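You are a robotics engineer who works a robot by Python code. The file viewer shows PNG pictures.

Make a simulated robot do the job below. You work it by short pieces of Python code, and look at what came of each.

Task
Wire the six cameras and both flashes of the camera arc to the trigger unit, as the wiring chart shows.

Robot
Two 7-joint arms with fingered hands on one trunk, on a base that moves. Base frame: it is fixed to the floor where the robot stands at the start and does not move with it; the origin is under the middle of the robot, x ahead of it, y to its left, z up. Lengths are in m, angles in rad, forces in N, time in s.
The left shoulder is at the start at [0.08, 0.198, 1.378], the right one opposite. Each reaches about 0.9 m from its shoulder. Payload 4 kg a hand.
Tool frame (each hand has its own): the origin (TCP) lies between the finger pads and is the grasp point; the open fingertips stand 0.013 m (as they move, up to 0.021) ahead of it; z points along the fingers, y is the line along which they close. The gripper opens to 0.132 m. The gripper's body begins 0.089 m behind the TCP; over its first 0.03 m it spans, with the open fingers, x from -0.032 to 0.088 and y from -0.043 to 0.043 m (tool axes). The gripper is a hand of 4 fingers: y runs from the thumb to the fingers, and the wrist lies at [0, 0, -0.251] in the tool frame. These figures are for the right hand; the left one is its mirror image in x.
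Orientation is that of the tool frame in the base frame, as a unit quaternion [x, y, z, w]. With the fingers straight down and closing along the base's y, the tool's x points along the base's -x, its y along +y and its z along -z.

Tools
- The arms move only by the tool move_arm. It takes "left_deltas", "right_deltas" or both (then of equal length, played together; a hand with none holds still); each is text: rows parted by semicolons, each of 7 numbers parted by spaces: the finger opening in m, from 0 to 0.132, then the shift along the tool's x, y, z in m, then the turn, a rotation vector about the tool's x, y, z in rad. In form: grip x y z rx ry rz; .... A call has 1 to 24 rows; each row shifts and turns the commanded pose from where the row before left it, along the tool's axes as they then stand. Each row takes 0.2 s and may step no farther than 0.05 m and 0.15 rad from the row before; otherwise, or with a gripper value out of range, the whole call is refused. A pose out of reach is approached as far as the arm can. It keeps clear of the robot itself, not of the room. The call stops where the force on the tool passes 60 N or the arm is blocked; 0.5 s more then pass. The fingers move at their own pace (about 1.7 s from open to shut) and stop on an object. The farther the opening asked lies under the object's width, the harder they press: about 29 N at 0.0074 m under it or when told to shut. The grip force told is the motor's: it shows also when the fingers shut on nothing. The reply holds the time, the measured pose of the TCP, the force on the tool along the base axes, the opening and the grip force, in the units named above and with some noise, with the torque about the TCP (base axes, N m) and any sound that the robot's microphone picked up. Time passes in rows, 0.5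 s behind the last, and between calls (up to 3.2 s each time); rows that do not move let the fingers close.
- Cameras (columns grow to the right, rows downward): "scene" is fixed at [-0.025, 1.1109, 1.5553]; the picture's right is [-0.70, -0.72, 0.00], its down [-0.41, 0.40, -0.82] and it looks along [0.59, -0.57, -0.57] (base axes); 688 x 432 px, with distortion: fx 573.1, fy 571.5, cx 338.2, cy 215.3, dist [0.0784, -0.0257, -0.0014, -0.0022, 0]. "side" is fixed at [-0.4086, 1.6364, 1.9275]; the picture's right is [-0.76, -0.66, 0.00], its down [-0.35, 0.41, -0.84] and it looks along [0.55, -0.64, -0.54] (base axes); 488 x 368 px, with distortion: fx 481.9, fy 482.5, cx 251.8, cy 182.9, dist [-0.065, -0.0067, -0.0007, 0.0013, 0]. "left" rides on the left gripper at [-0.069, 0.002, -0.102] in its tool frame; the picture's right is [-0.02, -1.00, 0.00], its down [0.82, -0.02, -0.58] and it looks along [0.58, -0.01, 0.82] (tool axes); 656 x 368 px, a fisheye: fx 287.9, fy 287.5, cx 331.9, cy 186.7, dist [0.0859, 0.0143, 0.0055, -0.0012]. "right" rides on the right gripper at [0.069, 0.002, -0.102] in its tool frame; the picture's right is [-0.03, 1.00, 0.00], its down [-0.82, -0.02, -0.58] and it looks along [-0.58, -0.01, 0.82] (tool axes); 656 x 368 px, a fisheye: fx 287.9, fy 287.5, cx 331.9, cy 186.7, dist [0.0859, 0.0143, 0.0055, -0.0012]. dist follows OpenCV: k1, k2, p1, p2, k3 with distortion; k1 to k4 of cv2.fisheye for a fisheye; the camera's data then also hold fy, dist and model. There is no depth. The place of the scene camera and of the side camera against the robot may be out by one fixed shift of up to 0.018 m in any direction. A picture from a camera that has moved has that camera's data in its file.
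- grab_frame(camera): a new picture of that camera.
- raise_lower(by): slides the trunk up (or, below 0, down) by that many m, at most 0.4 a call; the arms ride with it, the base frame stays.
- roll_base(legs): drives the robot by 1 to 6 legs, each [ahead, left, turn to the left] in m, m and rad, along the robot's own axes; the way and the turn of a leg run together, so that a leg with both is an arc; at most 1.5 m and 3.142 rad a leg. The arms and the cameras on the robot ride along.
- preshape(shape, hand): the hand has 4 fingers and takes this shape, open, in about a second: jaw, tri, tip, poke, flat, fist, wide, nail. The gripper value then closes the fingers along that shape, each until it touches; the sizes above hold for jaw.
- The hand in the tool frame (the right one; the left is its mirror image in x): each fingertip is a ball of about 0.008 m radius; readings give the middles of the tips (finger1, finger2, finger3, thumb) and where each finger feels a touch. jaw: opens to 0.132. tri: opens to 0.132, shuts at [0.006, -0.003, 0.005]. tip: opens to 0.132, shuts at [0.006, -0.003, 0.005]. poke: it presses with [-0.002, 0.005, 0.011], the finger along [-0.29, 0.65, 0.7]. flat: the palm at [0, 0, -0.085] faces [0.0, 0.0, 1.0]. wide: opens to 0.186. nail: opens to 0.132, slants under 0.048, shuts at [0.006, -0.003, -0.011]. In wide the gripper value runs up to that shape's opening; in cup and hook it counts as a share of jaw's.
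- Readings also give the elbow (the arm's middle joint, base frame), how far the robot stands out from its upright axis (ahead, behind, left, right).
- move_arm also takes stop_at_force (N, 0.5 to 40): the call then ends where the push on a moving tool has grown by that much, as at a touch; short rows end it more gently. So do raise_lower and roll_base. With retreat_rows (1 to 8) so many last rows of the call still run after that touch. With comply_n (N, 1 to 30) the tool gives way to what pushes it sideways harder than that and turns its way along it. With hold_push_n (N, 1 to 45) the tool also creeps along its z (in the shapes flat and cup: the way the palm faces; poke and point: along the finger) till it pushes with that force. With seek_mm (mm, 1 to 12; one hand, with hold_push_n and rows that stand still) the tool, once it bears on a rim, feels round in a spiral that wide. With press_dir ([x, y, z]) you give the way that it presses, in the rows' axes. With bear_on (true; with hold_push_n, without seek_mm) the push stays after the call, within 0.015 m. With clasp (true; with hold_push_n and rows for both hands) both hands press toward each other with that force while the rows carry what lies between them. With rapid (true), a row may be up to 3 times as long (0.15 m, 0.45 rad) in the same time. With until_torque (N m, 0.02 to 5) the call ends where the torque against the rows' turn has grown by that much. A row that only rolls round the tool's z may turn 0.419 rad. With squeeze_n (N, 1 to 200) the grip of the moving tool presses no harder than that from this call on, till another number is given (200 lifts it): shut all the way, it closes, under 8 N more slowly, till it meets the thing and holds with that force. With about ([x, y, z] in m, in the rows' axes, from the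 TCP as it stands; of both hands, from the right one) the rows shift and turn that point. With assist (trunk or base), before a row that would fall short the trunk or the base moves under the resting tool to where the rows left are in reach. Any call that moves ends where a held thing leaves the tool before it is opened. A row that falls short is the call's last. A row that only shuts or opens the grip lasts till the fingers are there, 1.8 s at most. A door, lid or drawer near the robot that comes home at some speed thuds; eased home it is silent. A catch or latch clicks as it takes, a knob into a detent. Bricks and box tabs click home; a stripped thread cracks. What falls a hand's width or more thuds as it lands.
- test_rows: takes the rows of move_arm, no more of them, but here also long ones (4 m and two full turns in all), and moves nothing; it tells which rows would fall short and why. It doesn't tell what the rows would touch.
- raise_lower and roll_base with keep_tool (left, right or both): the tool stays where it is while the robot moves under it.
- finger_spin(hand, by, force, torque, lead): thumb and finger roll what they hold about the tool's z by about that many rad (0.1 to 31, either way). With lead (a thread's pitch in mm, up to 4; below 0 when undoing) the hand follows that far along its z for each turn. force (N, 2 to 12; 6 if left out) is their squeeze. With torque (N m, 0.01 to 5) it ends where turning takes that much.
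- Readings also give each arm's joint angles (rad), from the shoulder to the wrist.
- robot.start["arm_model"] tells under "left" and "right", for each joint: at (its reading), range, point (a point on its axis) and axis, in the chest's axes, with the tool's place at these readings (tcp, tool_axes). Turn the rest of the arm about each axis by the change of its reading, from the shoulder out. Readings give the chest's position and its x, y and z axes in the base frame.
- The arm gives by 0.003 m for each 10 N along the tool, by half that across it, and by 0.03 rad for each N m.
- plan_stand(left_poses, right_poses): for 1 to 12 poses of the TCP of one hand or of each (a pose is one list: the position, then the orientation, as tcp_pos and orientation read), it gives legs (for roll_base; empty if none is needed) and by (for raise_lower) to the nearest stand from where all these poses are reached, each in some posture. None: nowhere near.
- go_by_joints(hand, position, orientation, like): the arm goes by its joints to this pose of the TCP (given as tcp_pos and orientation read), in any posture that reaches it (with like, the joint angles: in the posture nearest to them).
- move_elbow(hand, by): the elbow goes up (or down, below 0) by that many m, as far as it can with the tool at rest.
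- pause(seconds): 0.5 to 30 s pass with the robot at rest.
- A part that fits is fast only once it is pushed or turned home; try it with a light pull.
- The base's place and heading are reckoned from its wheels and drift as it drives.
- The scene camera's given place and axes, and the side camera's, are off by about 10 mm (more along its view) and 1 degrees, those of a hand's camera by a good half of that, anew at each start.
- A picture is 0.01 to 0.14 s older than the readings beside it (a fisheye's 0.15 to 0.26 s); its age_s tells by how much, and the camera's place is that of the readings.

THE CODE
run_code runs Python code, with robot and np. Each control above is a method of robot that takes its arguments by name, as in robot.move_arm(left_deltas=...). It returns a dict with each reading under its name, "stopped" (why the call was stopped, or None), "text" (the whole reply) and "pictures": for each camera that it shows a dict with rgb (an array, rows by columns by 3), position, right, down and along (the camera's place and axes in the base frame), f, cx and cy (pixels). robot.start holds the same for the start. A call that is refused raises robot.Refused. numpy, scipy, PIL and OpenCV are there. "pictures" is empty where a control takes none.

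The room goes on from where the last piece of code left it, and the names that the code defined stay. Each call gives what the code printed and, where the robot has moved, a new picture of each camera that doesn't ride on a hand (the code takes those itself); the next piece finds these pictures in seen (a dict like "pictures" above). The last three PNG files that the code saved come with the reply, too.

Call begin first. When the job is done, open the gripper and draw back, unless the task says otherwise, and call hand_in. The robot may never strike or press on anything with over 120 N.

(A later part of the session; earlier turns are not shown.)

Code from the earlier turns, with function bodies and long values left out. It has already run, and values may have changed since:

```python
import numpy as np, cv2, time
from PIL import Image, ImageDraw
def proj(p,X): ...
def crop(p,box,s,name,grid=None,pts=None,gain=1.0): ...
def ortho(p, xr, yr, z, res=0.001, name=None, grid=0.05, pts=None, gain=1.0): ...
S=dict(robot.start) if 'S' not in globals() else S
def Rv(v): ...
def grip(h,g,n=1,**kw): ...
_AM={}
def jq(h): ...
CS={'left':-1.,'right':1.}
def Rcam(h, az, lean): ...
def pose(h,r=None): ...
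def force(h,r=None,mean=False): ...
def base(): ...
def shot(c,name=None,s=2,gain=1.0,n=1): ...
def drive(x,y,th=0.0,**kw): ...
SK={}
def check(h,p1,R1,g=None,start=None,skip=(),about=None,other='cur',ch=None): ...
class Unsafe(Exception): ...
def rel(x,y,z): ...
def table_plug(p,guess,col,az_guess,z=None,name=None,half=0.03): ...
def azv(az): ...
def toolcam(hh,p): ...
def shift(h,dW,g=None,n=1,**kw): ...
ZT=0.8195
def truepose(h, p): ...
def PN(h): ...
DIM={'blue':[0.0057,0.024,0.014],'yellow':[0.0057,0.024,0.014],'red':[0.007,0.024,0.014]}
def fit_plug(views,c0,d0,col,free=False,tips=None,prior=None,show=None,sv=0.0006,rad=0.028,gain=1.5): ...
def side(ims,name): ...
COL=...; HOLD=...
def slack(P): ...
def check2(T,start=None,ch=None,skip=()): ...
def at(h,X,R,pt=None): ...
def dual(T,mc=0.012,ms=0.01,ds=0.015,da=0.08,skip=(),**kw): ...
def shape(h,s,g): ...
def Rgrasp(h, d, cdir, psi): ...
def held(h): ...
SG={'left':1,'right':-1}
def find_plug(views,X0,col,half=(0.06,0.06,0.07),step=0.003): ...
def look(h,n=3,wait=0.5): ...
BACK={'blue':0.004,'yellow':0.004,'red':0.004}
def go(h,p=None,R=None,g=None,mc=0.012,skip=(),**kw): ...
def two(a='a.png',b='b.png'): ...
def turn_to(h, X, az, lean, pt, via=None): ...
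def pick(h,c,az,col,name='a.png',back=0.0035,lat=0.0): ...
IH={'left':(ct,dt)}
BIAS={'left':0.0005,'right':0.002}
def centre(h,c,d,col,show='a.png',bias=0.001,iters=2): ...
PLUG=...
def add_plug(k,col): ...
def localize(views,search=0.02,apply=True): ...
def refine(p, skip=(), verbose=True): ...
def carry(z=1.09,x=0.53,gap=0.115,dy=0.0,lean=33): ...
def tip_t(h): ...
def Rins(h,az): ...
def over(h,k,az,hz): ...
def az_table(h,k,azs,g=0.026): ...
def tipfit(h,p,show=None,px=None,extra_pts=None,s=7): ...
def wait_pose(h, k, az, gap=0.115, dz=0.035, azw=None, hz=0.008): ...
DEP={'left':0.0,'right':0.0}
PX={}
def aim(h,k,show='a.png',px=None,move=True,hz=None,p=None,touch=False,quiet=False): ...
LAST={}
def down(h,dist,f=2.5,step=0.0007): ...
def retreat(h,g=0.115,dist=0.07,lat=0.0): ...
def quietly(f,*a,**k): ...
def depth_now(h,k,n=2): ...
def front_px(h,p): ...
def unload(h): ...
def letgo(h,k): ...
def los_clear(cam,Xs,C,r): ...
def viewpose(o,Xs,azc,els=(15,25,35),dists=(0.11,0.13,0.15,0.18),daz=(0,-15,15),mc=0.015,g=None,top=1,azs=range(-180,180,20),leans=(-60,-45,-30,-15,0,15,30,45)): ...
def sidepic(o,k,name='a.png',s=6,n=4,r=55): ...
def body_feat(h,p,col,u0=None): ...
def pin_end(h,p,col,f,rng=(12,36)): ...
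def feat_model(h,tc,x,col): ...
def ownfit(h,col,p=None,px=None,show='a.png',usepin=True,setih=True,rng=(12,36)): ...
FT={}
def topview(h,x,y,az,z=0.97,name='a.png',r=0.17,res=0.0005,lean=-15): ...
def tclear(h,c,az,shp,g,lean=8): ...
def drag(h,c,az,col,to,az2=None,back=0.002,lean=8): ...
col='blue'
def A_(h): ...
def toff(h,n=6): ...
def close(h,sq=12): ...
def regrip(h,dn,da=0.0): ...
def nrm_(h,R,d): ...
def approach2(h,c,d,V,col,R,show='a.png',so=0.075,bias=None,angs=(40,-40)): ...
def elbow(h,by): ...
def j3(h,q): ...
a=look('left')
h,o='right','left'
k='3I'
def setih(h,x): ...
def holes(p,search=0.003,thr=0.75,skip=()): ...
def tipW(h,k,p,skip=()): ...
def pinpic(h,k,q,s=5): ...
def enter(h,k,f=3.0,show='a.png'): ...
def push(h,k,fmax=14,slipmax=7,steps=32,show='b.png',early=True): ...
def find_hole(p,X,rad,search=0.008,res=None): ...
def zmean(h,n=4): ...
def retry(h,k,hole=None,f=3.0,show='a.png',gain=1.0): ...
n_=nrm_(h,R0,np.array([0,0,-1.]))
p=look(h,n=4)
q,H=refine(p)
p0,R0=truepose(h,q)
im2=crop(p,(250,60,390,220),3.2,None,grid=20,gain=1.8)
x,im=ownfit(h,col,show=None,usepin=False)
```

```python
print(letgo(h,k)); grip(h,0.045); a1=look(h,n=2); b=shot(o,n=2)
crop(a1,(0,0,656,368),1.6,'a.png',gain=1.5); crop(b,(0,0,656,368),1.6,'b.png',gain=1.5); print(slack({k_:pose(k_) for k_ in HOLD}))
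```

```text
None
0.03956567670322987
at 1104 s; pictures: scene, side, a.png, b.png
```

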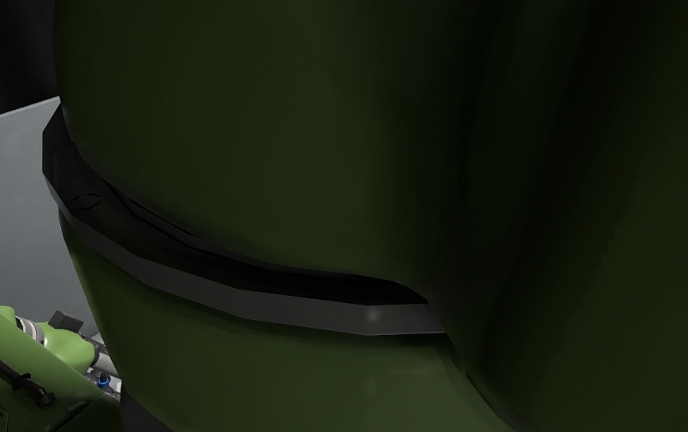

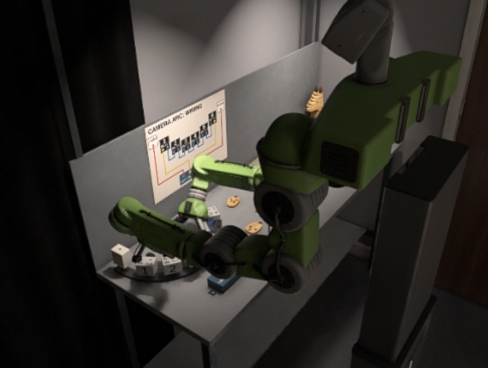

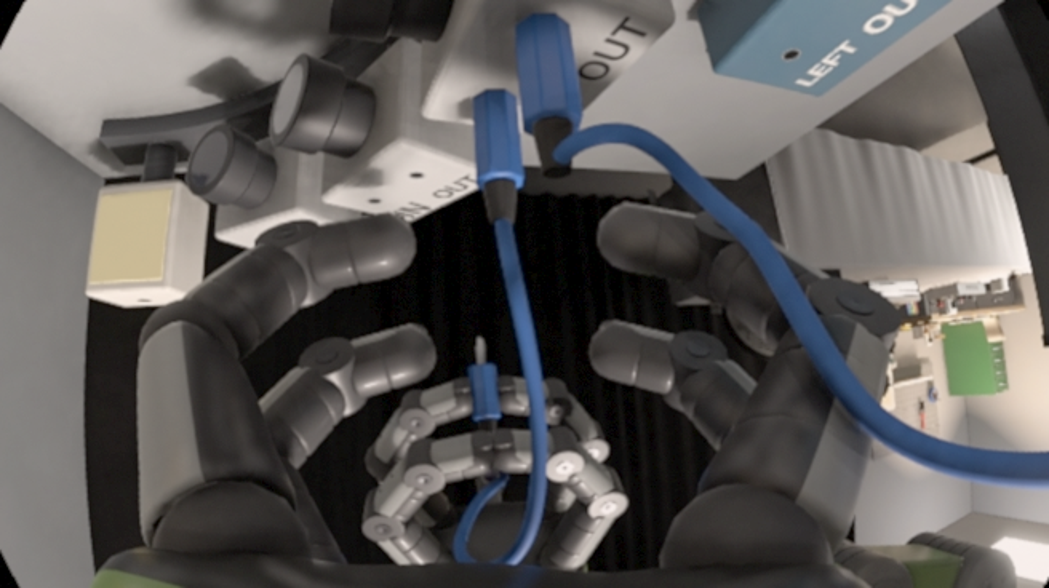

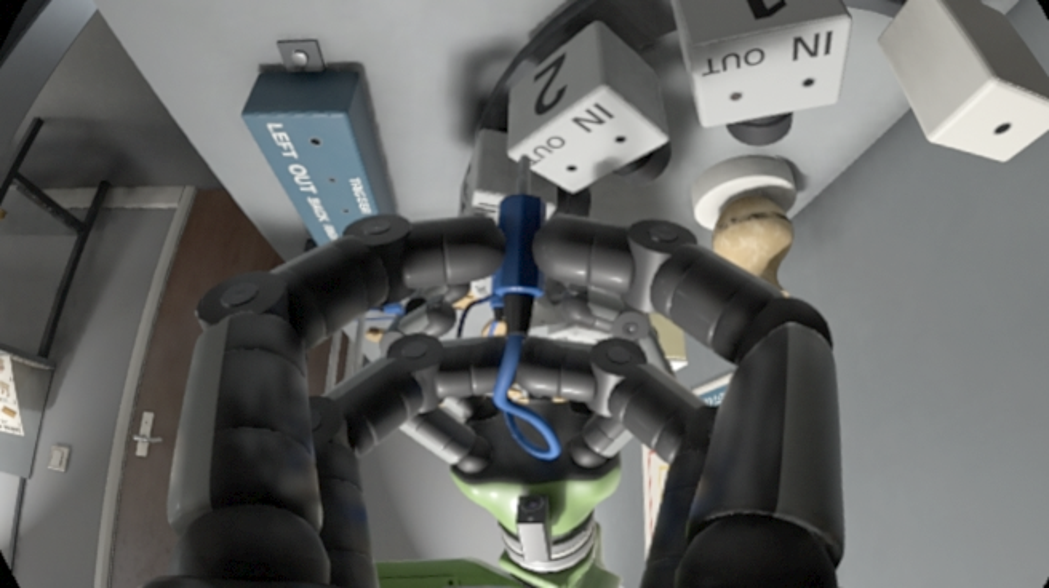

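```python
grip(h,0.06); R=pose(h)[1]; r=shift(h,-R[:,2]*0.05+[0,0,0.04],n=14,stop_at_force=2.5); print(r['stopped'])
a1=look(h,n=2); crop(a1,(0,0,656,368),1.3,'b.png',gain=1.5)
p,R=pose(h); go(h,p+[0,-0.07,0.03],quiet=True)
h,o='left','right'; k='2O'
x,im=ownfit(h,col,show='a.png'); two()
```

```text
None
left own: psi 40.6 side -2.8 s 1.2 n -1.5 y -0.0 | vf 121.7 vb 183.2 w 26.3 23.0 end [328.1  96.4] sc 0.52 res [-0.1  0.   0.  -0.1  0.1  0.2]
at 1111 s; pictures: scene, side, a.png
```

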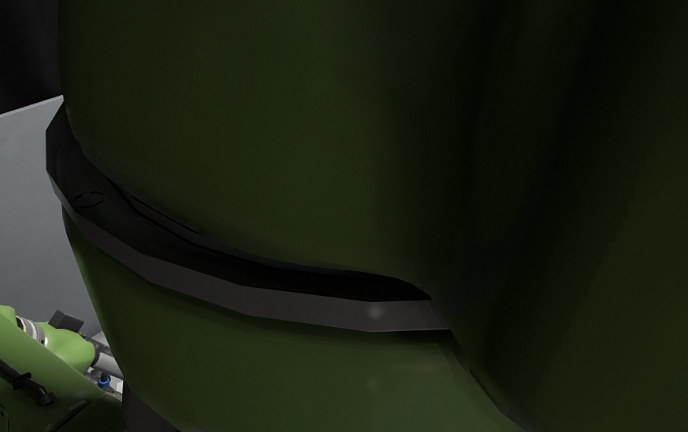

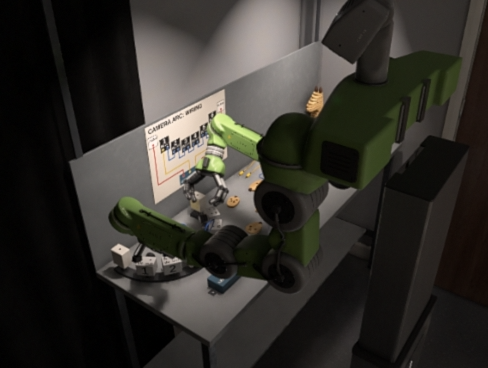

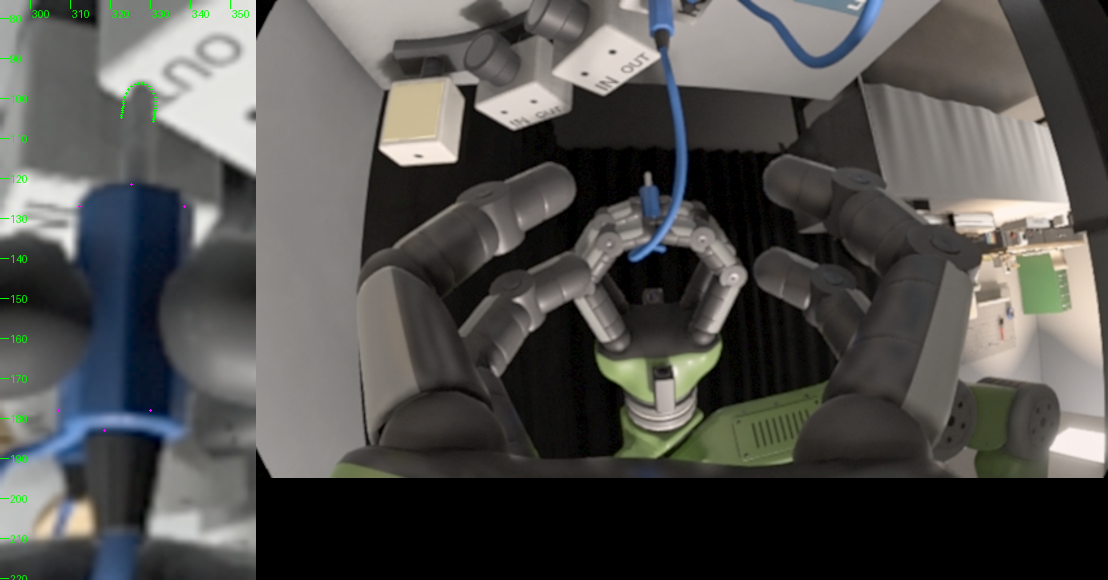

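```python
az_table(h,k,(65,80,95)); az=82
dual({h:over(h,k,az,0.035)},mc=0.008); dual({h:over(h,k,az,0.011)},mc=0.006,ds=0.006)
f0=FT[h].copy(); print(body_feat(h,look(h,n=3),col).round(1),f0.round(1))
e=enter(h,k)
```

```text
az 65 clear 0.0184 r3I | top 0.0044 cam2 | sight 0.043 | ik 0.0047 q5-7 [ 1.27 -1.98 -2.96]
az 80 clear 0.0108 r3I | top 0.0039 cam2 | sight 0.043 | ik 0.0000 q5-7 [ 1.27 -1.83 -2.83]
az 95 clear 0.0049 r3I | top 0.0037 cam2 | sight 0.043 | ik 0.0000 q5-7 [ 1.24 -1.71 -2.64]
dual ok clear 0.043 r3I slack 0.055 {'left': 0.0014} ff 5.7 0.1
dual ok clear 0.022 r3I slack 0.100 {'left': 0.0017} ff 5.2 0.0
[122.1 183.3 317.1  48.4 128.  321.   31.2 178. ] [121.7 183.2 325.5  26.3 127.  318.6  23.  178. ]
tip [ 1.54  2.78 11.26] True 6
tip [0.05 1.06 4.51] True 5
tip [-0.49  0.56  4.6 ] True 6
tip [ 0.4  -0.48  4.48] True 6
tip [-0.15  0.41  4.41] True 5
down: stopped in row 8 (le F [0.  0.2 0.6] ff 5.8 True
now tip [0.51 1.21 1.18] pinch [ 0.7  2.6 28.4]
at 1123 s; pictures: scene, side, a.png
```

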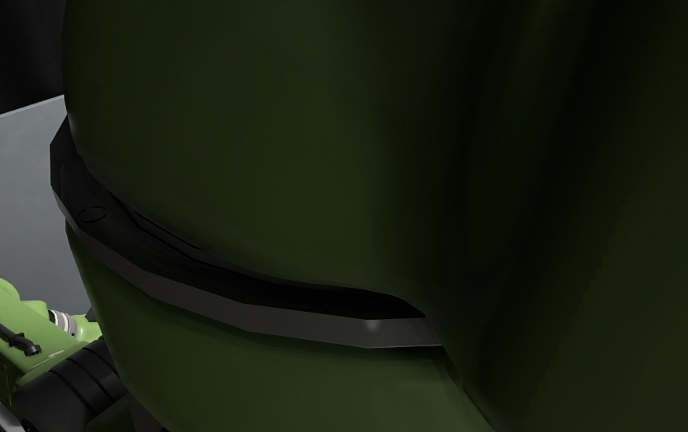

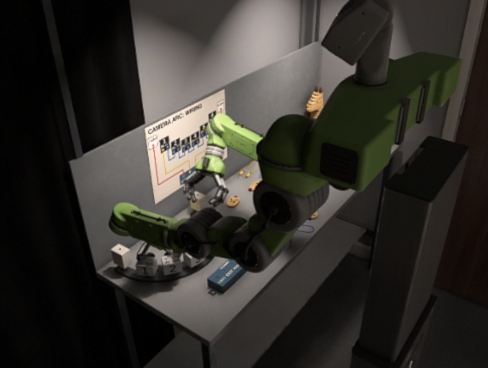

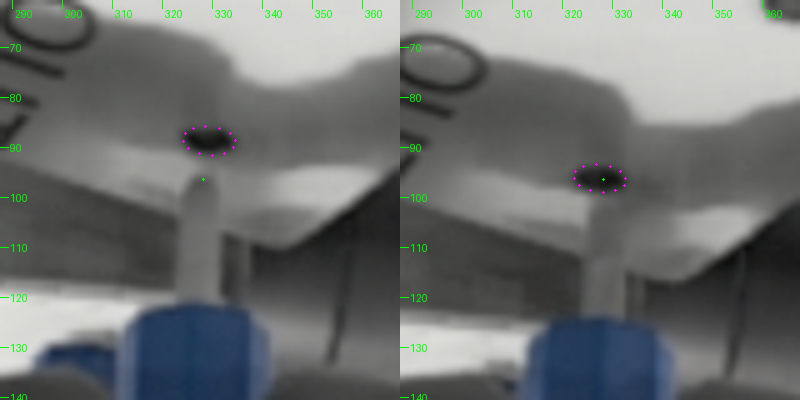

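```python
def track(h,p=None):
    f=body_feat(h,p or shot(h,n=4),COL[0]); df,db=f[0]-FT[h][0],f[1]-FT[h][1]
    PX[h]=PX[h]+np.array([0,df+0.6*(df-db)]); FT[h]=f; print('track dvf %.1f dvb %.1f PX'%(df,db),PX[h].round(1)); return df,db
grip(h,0.0,n=3,squeeze_n=12); track(h); print(S['left_finger_force'],toff(h,3))
dz=retry(h,k)
```

```text
track dvf 2.9 dvb 2.5 PX [328.1  99.6]
5.0 (np.float64(-0.0037525947612385958), np.float64(-0.0007833333333333338), np.float64(0.00485))
hole px [327.  95.] move [0.02 3.82 0.  ]
down: stopped in row 11 (l F [ 0.8 -0.   0.9] ff 5.0 True
moved [ 0.39  2.48 -4.18] now tip [ 0.12  3.05 -1.65] pinch [ 0.3  5.1 24.4]
at 1134 s; pictures: scene, side, a.png
```

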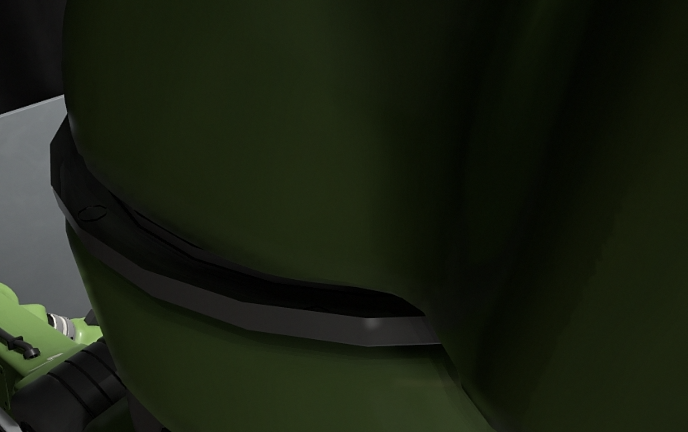

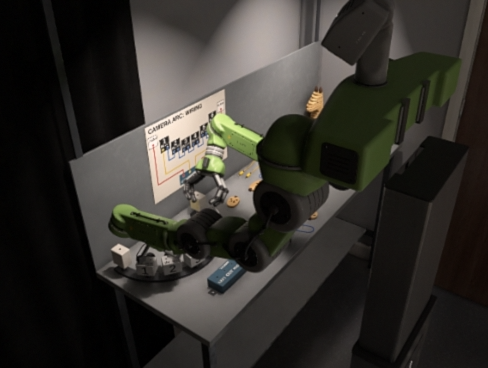

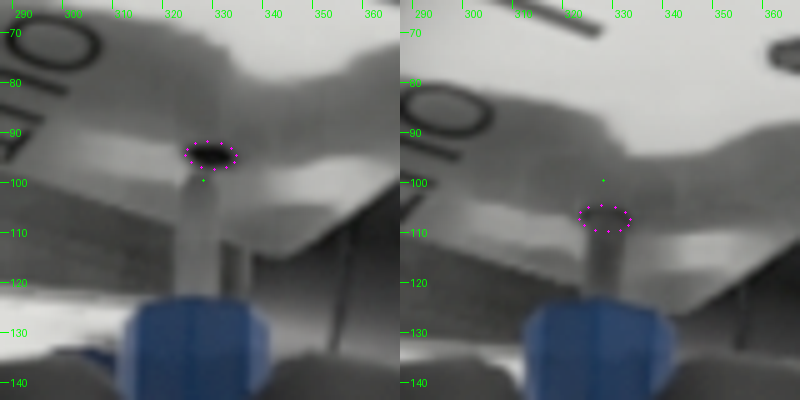

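```python
src='''
def gap_of(h,k,q):
    # height of the body's front face over the top, for a plug that stands in socket k
    f=body_feat(h,q,COL[0]); u=q['position']-SK[k]; u[2]=0; u/=np.linalg.norm(u); zs=np.linspace(-0.005,0.02,26)
    v=proj(q,SK[k]+u*DIM[COL[0]][0]*0.96+np.outer(zs,[0,0,1]))[:,1]; return float(np.interp(f[0]-0.9,v,zs)),f
def recentre(h,k,g=0.022,nb=0.0003,top=0.005):
    unload(h); grip(h,g-0.006); grip(h,g); L=DIM[COL[0]][1]; gap=None
    for it in range(4):
        p=look(h,n=4); q,H=refine(p,verbose=False,skip=(k,)); p0,R0=truepose(h,q); n_=nrm_(h,R0,np.array([0,0,-1.])); yv=np.cross([0,0,1.],n_)
        if gap is None: gap,f=gap_of(h,k,q); gap=float(np.clip(gap,0,0.012))
        dv=SK[k]+[0,0,gap+L-top]+n_*nb-(p0+R0@PN(h)); print('gap %.1f to do n %.1f lat %.1f z %.1f'%(gap*1000,dv@n_*1000,dv@yv*1000,dv[2]*1000),list(H))
        if np.linalg.norm(dv)>0.014: raise Unsafe('too far')
        if np.linalg.norm(dv[:2])<0.0009 and abs(dv[2])<0.0015: break
        shift(h,dv*0.9,n=3,stop_at_force=3,quiet=True)
    IH[h]=(R0.T@(SK[k]+[0,0,gap+L/2]-p0),R0.T@np.array([0,0,-1.])); PX[h]=proj(toolcam(h,p),tip_t(h))-[0,0.6]; DEP[h]=0
    return close(h),crop(p,(250,60,390,220),3.2,None,grid=20,gain=1.8)
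def seat(h,k):
    snap,why,F=push(h,k,fmax=6.0,slipmax=4,early=False,show=None); ims=[]
    if not snap:
        t=toff(h,2); print('touch',np.round(np.array(t)*1000,1)); e,q,H,pn=tipW(h,k,shot(h,n=3),skip=(k,)); gap,f=gap_of(h,k,q); print('gap %.1f'%(gap*1000))
        if gap>0.0085: print('not deep enough'); crop(q,(250,60,390,220),3.2,'b.png',grid=20,gain=1.8); return False
        t,im=recentre(h,k); ims.append(im)
    snap2,why,F=push(h,k,early=False,fmax=16 if not snap else 12,slipmax=9); side(ims+[Image.open('b.png')],'b.png')
    return snap or snap2
'''
open('lib33.py','w').write(src); exec(src)
ok=seat(h,k); print(ok)
```

```text
push 2.0/0.9/-1.8 3.1/1.9/-2.1 4.9/2.0/-2.3 2.5/2.0/-3.4 4.0/2.1/-4.2 6.2/2.3/-4.3 | force snap False F [-0.2  0.8  6.2] ff 12.2 [[-0.0185, 0.0051, -0.0046], None, None, [-0.0178, -0.0069, -0.0052]]
touch [-3.4  0.6  6. ]
gap 6.4
gap 6.5 to do n -4.3 lat -0.5 z 4.3 ['2I', 'TL', 'TO']
gap 6.5 to do n -0.7 lat -0.2 z 0.5 ['2I', 'TL', 'TO', 'TB']
held True ff 12.1 touch n,x,z mm [ 0.9  0.4 -0.9]
['heard: snap']
push 2.1/0.6/-8.8 3.8/1.1/-7.7 4.2/1.0/-7.7 6.2/1.4/-8.2 6.8/1.6/-8.3 6.9/1.7/-8.5 8.8/2.3/-9.3 8.9/2.3/-9.4 9.9/2.7/-10.0 8.0/3.0/-12.4* 7.6/3.2/-14.2 7.9/3.8/-14.4 10.5/4.3/-14.6 11.1/4.5/-14.6 12.7/5.4/-15.0 | force snap True F [-1.5 -1.3 12.7] ff 12.1 [[-0.0194, 0.0052, -0.0106], None, None, [-0.0188, -0.0059, -0.0125]]
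True
at 1170 s; pictures: scene, side, b.png
```

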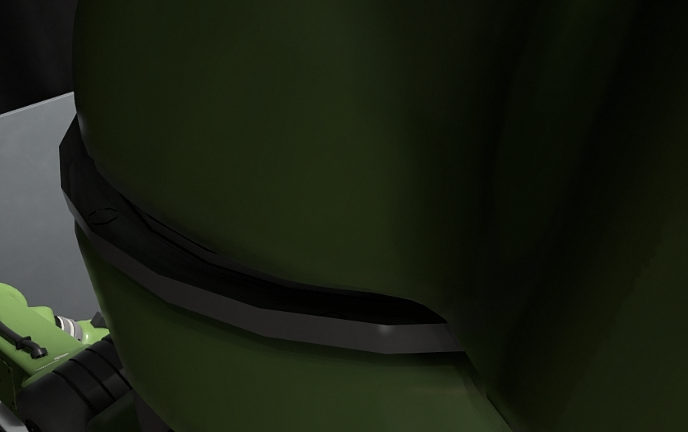

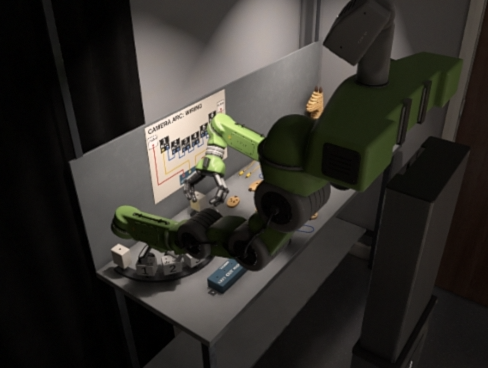

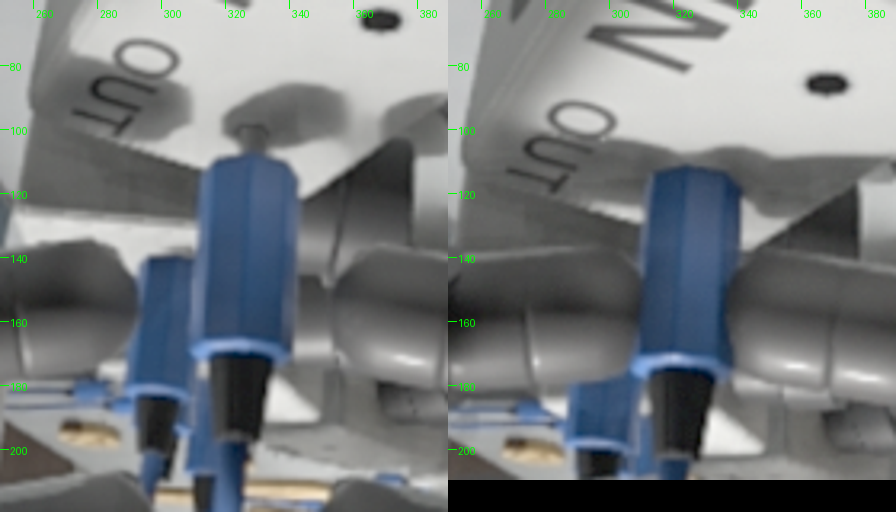

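```python
print(letgo(h,k)); grip(h,0.06); a1=look(h,n=2); b=shot(o,n=2)
side([crop(a1,(60,0,600,368),1.3,None,gain=1.5),crop(b,(60,0,600,368),1.3,None,gain=1.5)],'a.png')
```

```text
None
at 1180 s; pictures: scene, side, a.png
```

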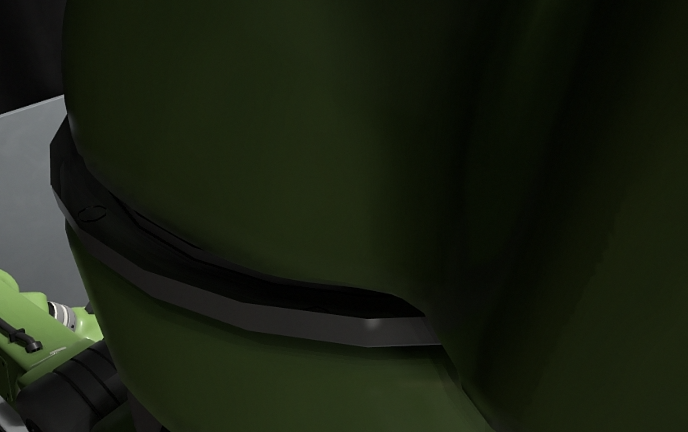

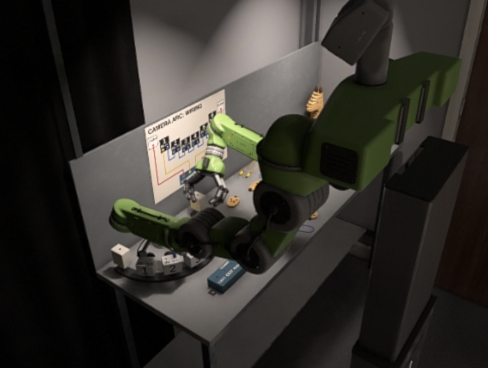

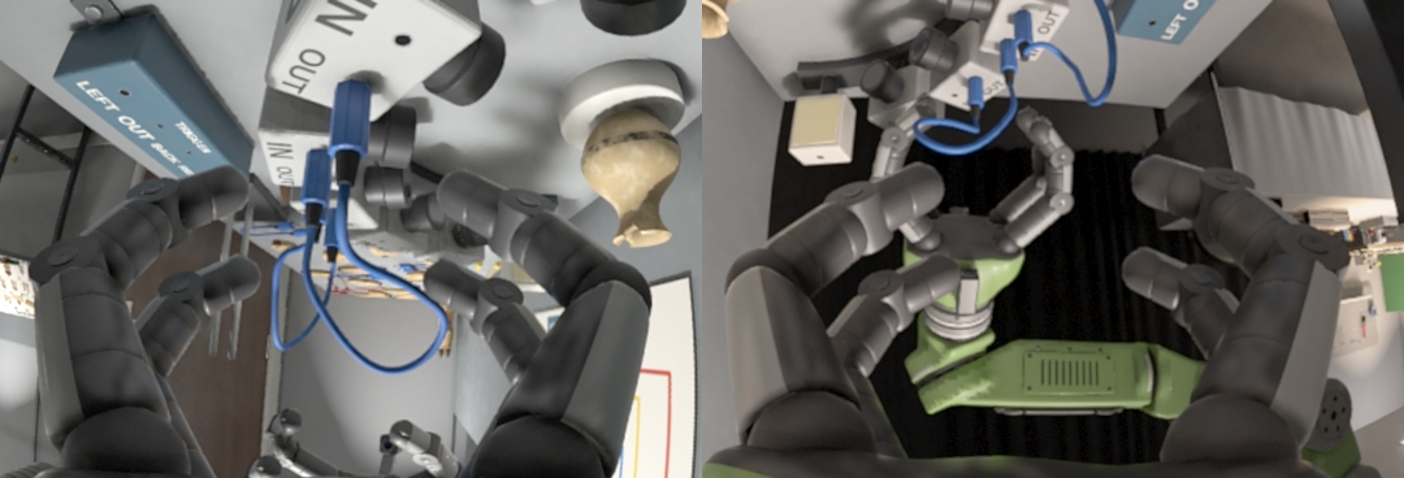

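```python
print(retreat(h,g=0.10,dist=0.08)); a1=look(h,n=2)
p,R=pose(h); go(h,p+[0,0,0.07],quiet=True,g=0.03); p,R=pose(o); go(o,p+[0,0,0.04],quiet=True,g=0.03); b=look(o,n=2)
side([crop(a1,(60,0,600,368),1.3,None,gain=1.5),crop(b,(60,0,600,368),1.3,None,gain=1.5)],'a.png'); print(A_(h),A_(o),PLUG)
```

```text
None
[0.6559 0.9035 1.0776] [0.6331 0.7049 1.0805] {'4I': 'blue', '3O': 'blue', '3I': 'blue', '2O': 'blue'}
at 1188 s; pictures: scene, side, a.png
```

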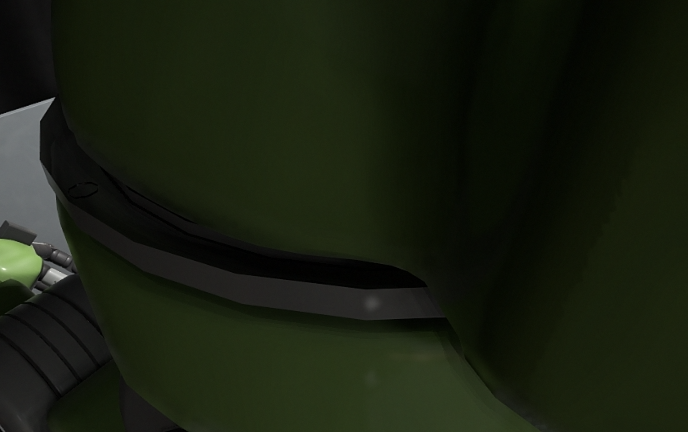

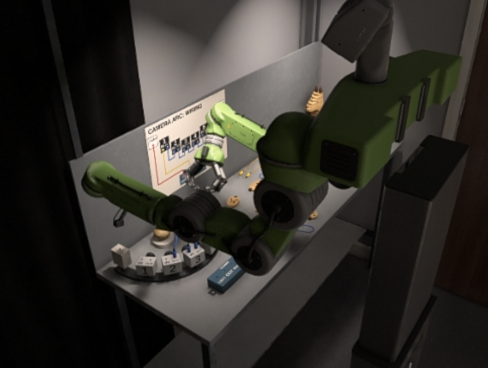

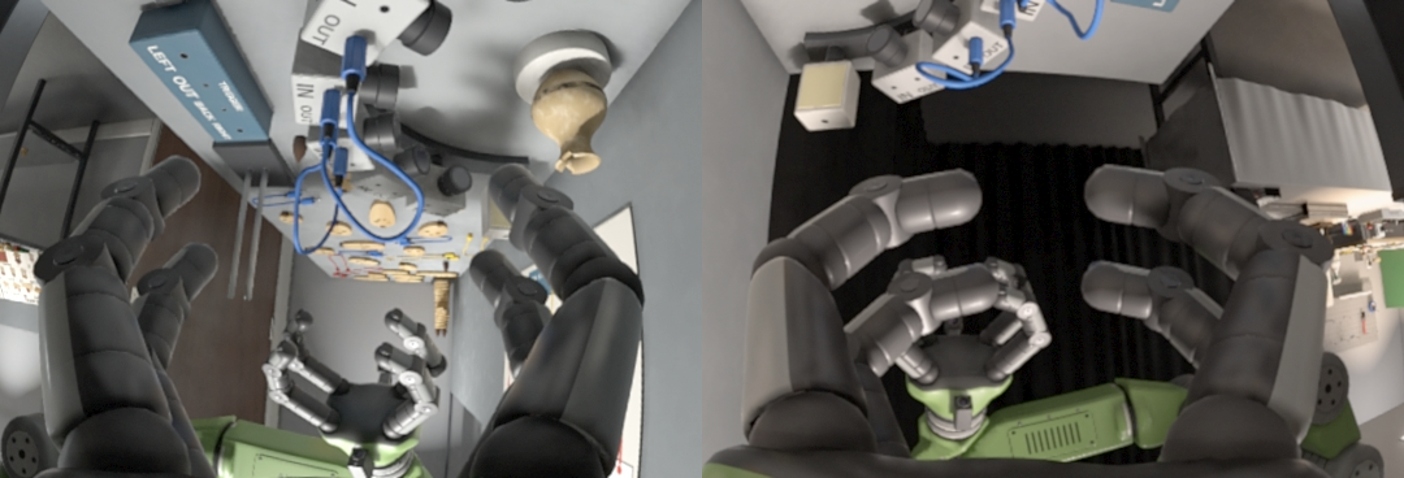

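```python
src=open('lib27.py').read().replace("    if ok: HOLD[h]='nail'\n","    if ok: HOLD[h]='nail'; TN[h]=t[0]*1600\n"); open('lib27.py','w').write(src); exec(src)
dual({'left':at('left',rel(0.55,0.12,1.12),Rcam('left',110,20),PN('left')),'right':at('right',rel(0.53,-0.20,1.13),Rcam('right',-100,20),PN('right'))})
drive(0.06,0.08)
a=topview('left',0.68,0.17,185,z=0.98,lean=-12)
c1,az1=table_plug(a,(0.68,0.18),'blue',185); c2,az2=table_plug(a,(0.685,0.145),'blue',185)
```

```text
dual ok clear 0.131 rod1 slack 9.000 {'left': 0.0034, 'right': 0.0018} ff 0.0 0.0
base [0.0568 0.0796 0.0096] None
Traceback (most recent call last):
  File "code148", line 4, in <module>
    a=topview('left',0.68,0.17,185,z=0.98,lean=-12)
  File "code105", line 3, in topview
    turn_to(h,X,az,lean,PN(h)); a=look(h); ortho(a,(x-r,x+r),(y-r,y+r),ZT+0.005,res,name,gain=1.3); return a
    ~~~~~~~^^^^^^^^^^^^^^^^^^^
Unsafe: no way to turn (np.float64(-285.78582025956575), np.float64(0.14812781662392652), 'panel', np.float64(0.07717206064969404), array([-0.25,  0.31,  0.86,  0.77,  1.33, -2.86, -3.  ]))
at 1196 s; pictures: scene, side
```

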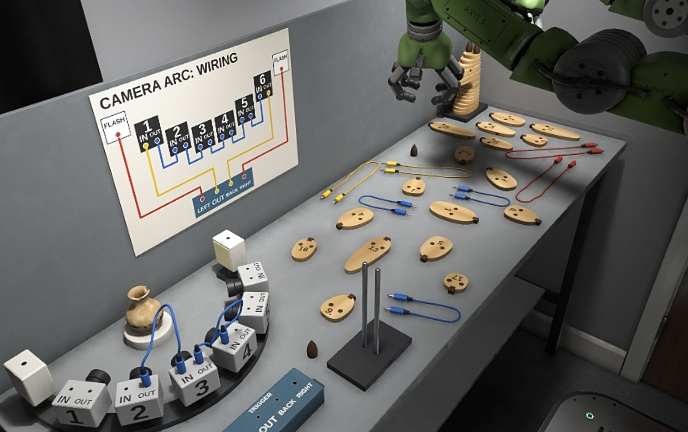

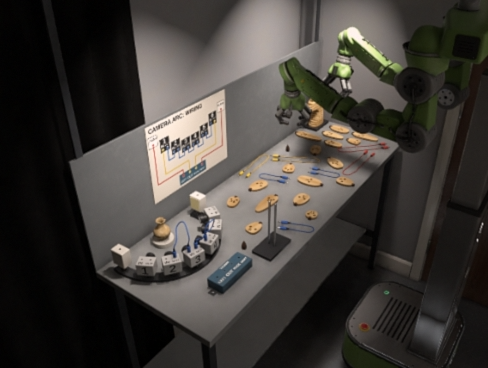

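```python
def topview(h,x,y,az,z=0.97,name='a.png',r=0.17,res=0.0005,lean=0,off=0.03):
    X=np.array([x,y,z])+azv(az)*off; grip(h,0.11)
    turn_to(h,X,az,lean,PN(h)); a=look(h); ortho(a,(x-r,x+r),(y-r,y+r),ZT+0.005,res,name,gain=1.3); return a
a=topview('left',0.68,0.17,185,z=0.98,lean=2,off=0.05)
c1,az1=table_plug(a,(0.68,0.18),'blue',185); c2,az2=table_plug(a,(0.685,0.145),'blue',185)
```

```text
plug [0.6686 0.1788] az -167.1 L 0.0280 W 0.0122
plug [0.6765 0.1439] az -167.7 L 0.0278 W 0.0123
at 1202 s; pictures: scene, side, a.png
```

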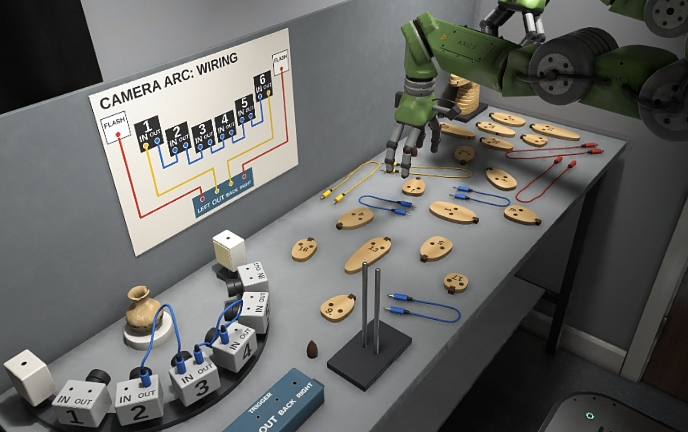

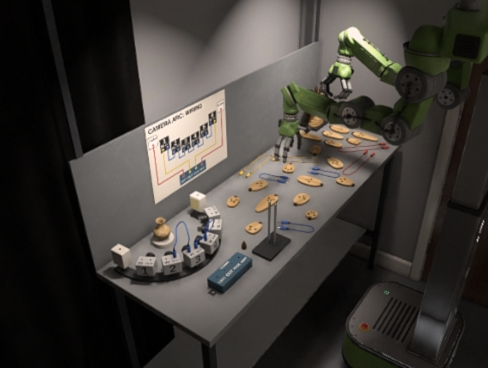

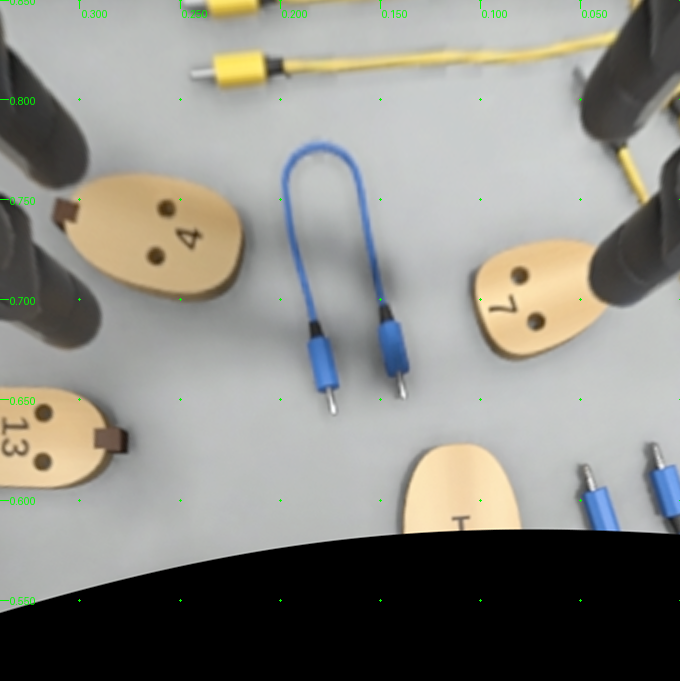

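```python
h,o='left','right'; col='blue'
c1,az1=drag(h,c1,az1,col,(0.648,0.205))
a=look(h,n=2); c2,az2=table_plug(a,c2,col,az2); print(np.linalg.norm(c1-c2))
if np.linalg.norm(c1-c2)>0.055: pick(h,c1,az1,col)
```

```text
plug [0.6684 0.1795] az -168.7 L 0.0276 W 0.0127
touch at 0.8293 True
held True 3.0
held True
plug [0.6489 0.2061] az -174.7 L 0.0281 W 0.0121
plug [0.6753 0.1451] az -161.3 L 0.0276 W 0.0146
0.06655306768019853
plug [0.6488 0.2059] az -175.3 L 0.0280 W 0.0125
plug [0.6481 0.2064] az -175.5 L 0.0278 W 0.0124
nails down at 0.8277 [[-0.0225, 0.0135, -0.0039], None, None, None]
held True 11.6 [[-0.0181, 0.005, -0.0115], None, None, [-0.0182, -0.0061, -0.0108]]
at 1235 s; pictures: scene, side, a.png
```

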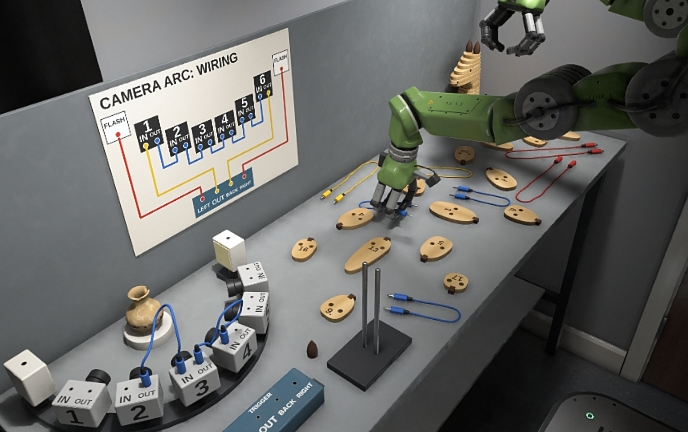

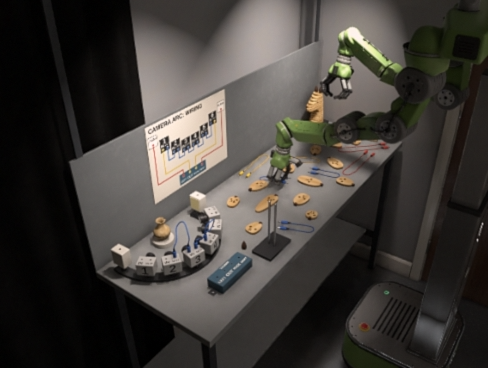

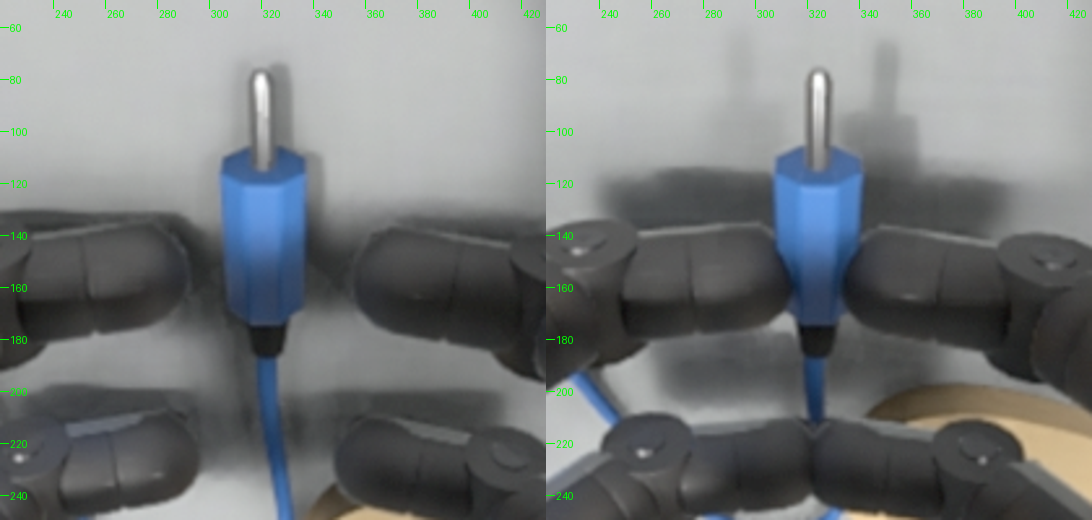

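```python
src='''
def P_(h,X,R): return at(h,X,R,PN(h))
def path(Ts,mc=0.012,ms=-1,dry=False,skip=(),**kw):
    st=None; bad=None
    for i,T in enumerate(Ts):
        r=check2(T,start=st,skip=skip); st=r[4]
        if dry or r[0]<mc or r[2]>0.003 or r[3]<ms: print(i,[float(v) if not isinstance(v,str) else v for v in r[:4]],{hh:st[hh][2].round(2) for hh in T})
        if r[0]<mc or r[2]>0.003 or r[3]<ms: bad=i
    if dry: return bad
    if bad is not None: raise Unsafe('waypoint %d'%bad)
    for T in Ts: quietly(dual,T,mc=mc*0.7,ms=ms-0.003,skip=skip,**kw)
    print('path ok ff',S['left_finger_force'],S['right_finger_force'],held('left'),held('right'))
def Rroll(h,roll,dip=12,yaw=0):
    # hand level, pointing to the other side; roll 0: camera on top, 90: toward the robot, 180: below
    s=SG[h]; R=Rcam(h,-s*90+yaw,-(90-dip)); z=R[:,2]; cs=R[:,0]*CS[h]; sg=-np.sign(np.cross(z,cs)[0])
    return Rv(z*sg*np.radians(roll))@R
def eyes(g=1.4,s=1.3,name='a.png'):
    a=look('left',n=2); b=shot('right',n=2); side([crop(q,(60,0,600,368),s,None,gain=g) for q in (a,b)],name); return a,b
'''
open('lib34.py','w').write(src); exec(src)
X=A_(h); R=pose(h)[1]; yb=base()[1]; s=SG[h]
Ts=[{h:P_(h,[X[0],X[1],0.91],R)},{h:P_(h,[X[0]-0.01,X[1]-0.01,0.93],Rcam(h,-130,0))},{h:P_(h,[X[0]-0.02,X[1]-0.03,0.96],Rcam(h,-90,-35))},{h:P_(h,[0.61,0.16,1.01],Rroll(h,0))},{h:P_(h,[0.58,yb+s*0.06,1.16],Rroll(h,0))}]
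path(Ts); print(jq(h).round(2))
```

```text
path ok ff 12.2 0.0 True False
[ 0.22 -0.12  1.59  0.04  2.13 -2.22  0.68]
at 1248 s; pictures: scene, side
```

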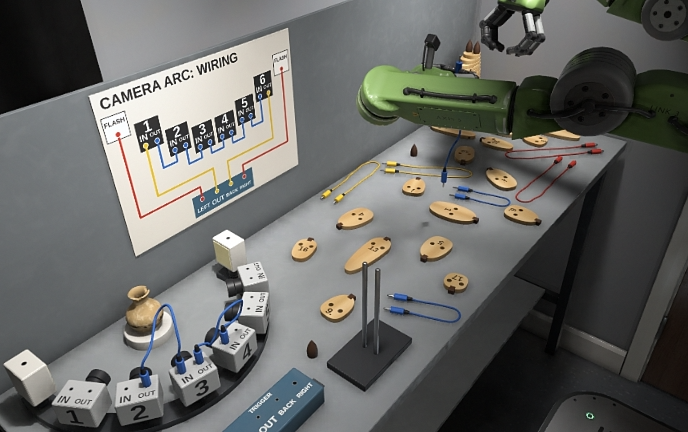

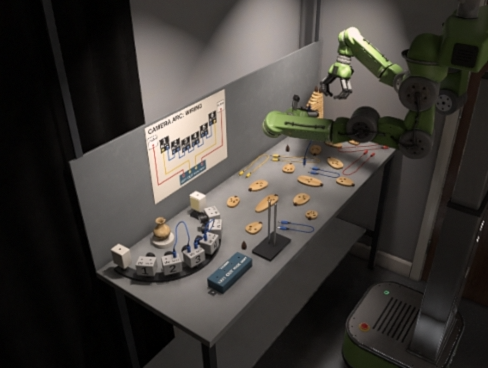

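```python
src='''
def survey(h,X0,col,az0=None,lean=42,show='a.png',dz=0.03,half=(0.06,0.06,0.07)):
    az0=SG[h]*90 if az0 is None else az0; V=[]; X0=np.array(X0,float)
    for das in ((-25,-12),(40,25,12),(5,)):
        done=False
        for da in das:
            for so in (0.11,0.14):
                try:
                    a_=az0+SG[h]*da; go(h,*at(h,X0+azv(a_)*so+[0,0,dz],Rcam(h,a_,lean),PN(h)),quiet=True); V.append(look(h)); done=True; break
                except Unsafe as ex: pass
            if done: break
    LAST['V']=V; X=find_plug(V,X0,col,half)
    c,d,info=fit_plug(V,X,[0,0,-1],col,show=show); t=np.degrees(np.arccos(-d[2])); print(c,d,'tilt %.0f az %.0f'%(t,np.degrees(np.arctan2(d[1],d[0]))),info['med'],len(V))
    return c,d,V
def choose(h,c,d,az0=None,mc=0.012,minlean=33,maxroll=22):
    az0=SG[h]*90 if az0 is None else az0; out=[]
    for da in (0,15,-15,30,-30,45,60,75,90,105,120):
        for psi in (33,36,39,42):
            av=azv(az0+SG[h]*da); yv=np.cross([0,0,1.],av); n=np.cross(d,yv); n*=np.sign(n@av) if abs(n@av)>0.05 else -np.sign(n[2])
            R=Rgrasp(h,d,n,psi); n_=nrm_(h,R,d); tgt=c-d*BACK[COL[0]]
            u=R.T@np.array([0,0,1.]); lean=np.degrees(np.arctan2(CS[h]*-u[0],-u[2])); roll=np.degrees(np.arcsin(u[1]))
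            if lean<minlean: continue
            if abs(roll)>maxroll: break
            p1,_=at(h,tgt+n_*0.07,R,PN(h)); p2,_=at(h,tgt,R,PN(h)); c1=check(h,p1,R)
            if c1[2]>0.001 or c1[0]<mc: break
            c2=check(h,p2,R,start=(p1,R,c1[3]))
            if c2[2]>0.001 or c2[0]<mc: break
            rg=_AM[h][5]; qm=min(np.min(c2[3][4:]-rg[4:,0]),np.min(rg[4:,1]-c2[3][4:]))
            out.append((min(c2[0],0.03)-abs(da)*0.0002-(psi-33)*0.002-max(abs(roll)-6,0)*0.002+min(qm,0.3)*0.03,da,psi,R,n_,c2[0],lean,roll)); break
    if not out: raise Unsafe('no grasp')
    b=max(out,key=lambda x:x[0]); print('grasp da',b[1],'psi',b[2],'lean %.0f roll %.0f'%b[6:8],'clear %.3f'%b[5]); return b[3]
BACK.update(blue=0.0055,yellow=0.0055); BIAS.update(right=0.0032,left=0.0025)
def grab(h,col,lo=-0.0013,hi=0.0004,show='b.png'):
    t=close(h)
    for i in range(2):
        if t is None: raise Unsafe('missed')
        if lo<=t[0]<=hi: break
        t=regrip(h,t[0]-(lo+hi)/2)
    x,im=ownfit(h,col,show=None); side([im,crop(shot(h,n=2),(200,60,460,368),1.85,None,gain=1.4)],show); return x
'''
open('lib35.py','w').write(src); exec(src)
shape(o,'nail',0.03)
go(o,*P_(o,A_(h)+[0,-s*0.16,-0.16],Rcam(o,-s*95,40)),quiet=True)
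c,d,V=survey(o,A_(h)+[0,0,-0.235],col)
c,d,n_=approach2(o,c,d,V,col,choose(o,c,d),angs=())
x=grab(o,col); two()
```

```text
found [0.589  0.1403 0.9296] thick 0.0052 9
[0.5885 0.1402 0.9284] [-0.0041  0.0104 -0.9999] tilt 1 az 112 [0.35, 0.12, 0.11] 3
grasp da 0 psi 33 lean 34 roll 0 clear 0.048
[0.5885 0.1402 0.9281] [ 0.0024  0.0175 -0.9998] [0.33, 0.12, 0.13, 0.12, 0.1] [[0.7, 0.0, -0.4], [0.1, -0.3, -0.5], [-0.5, 0.1, 0.2], [-0.0, -0.0, 0.2], [0.5, 0.2, 0.5]]
to do: y 0.0003 axial 0.0030 n -0.0022 | psi 33 [0.25]
to do: y 0.0000 axial -0.0008 n -0.0004 | psi 32 [0.23]
held True ff 11.9 touch n,x,z mm [-0.   0.8  1.4]
right own: psi 25.9 side -2.3 s 2.7 n -0.1 y -1.7 | vf 114.5 vb 167.4 w 24.8 30.6 end [309.6  98.3] sc 0.53 res [-0.8  0.2  0.3  0.1 -0.1  0.1]
at 1274 s; pictures: scene, side, a.png
```

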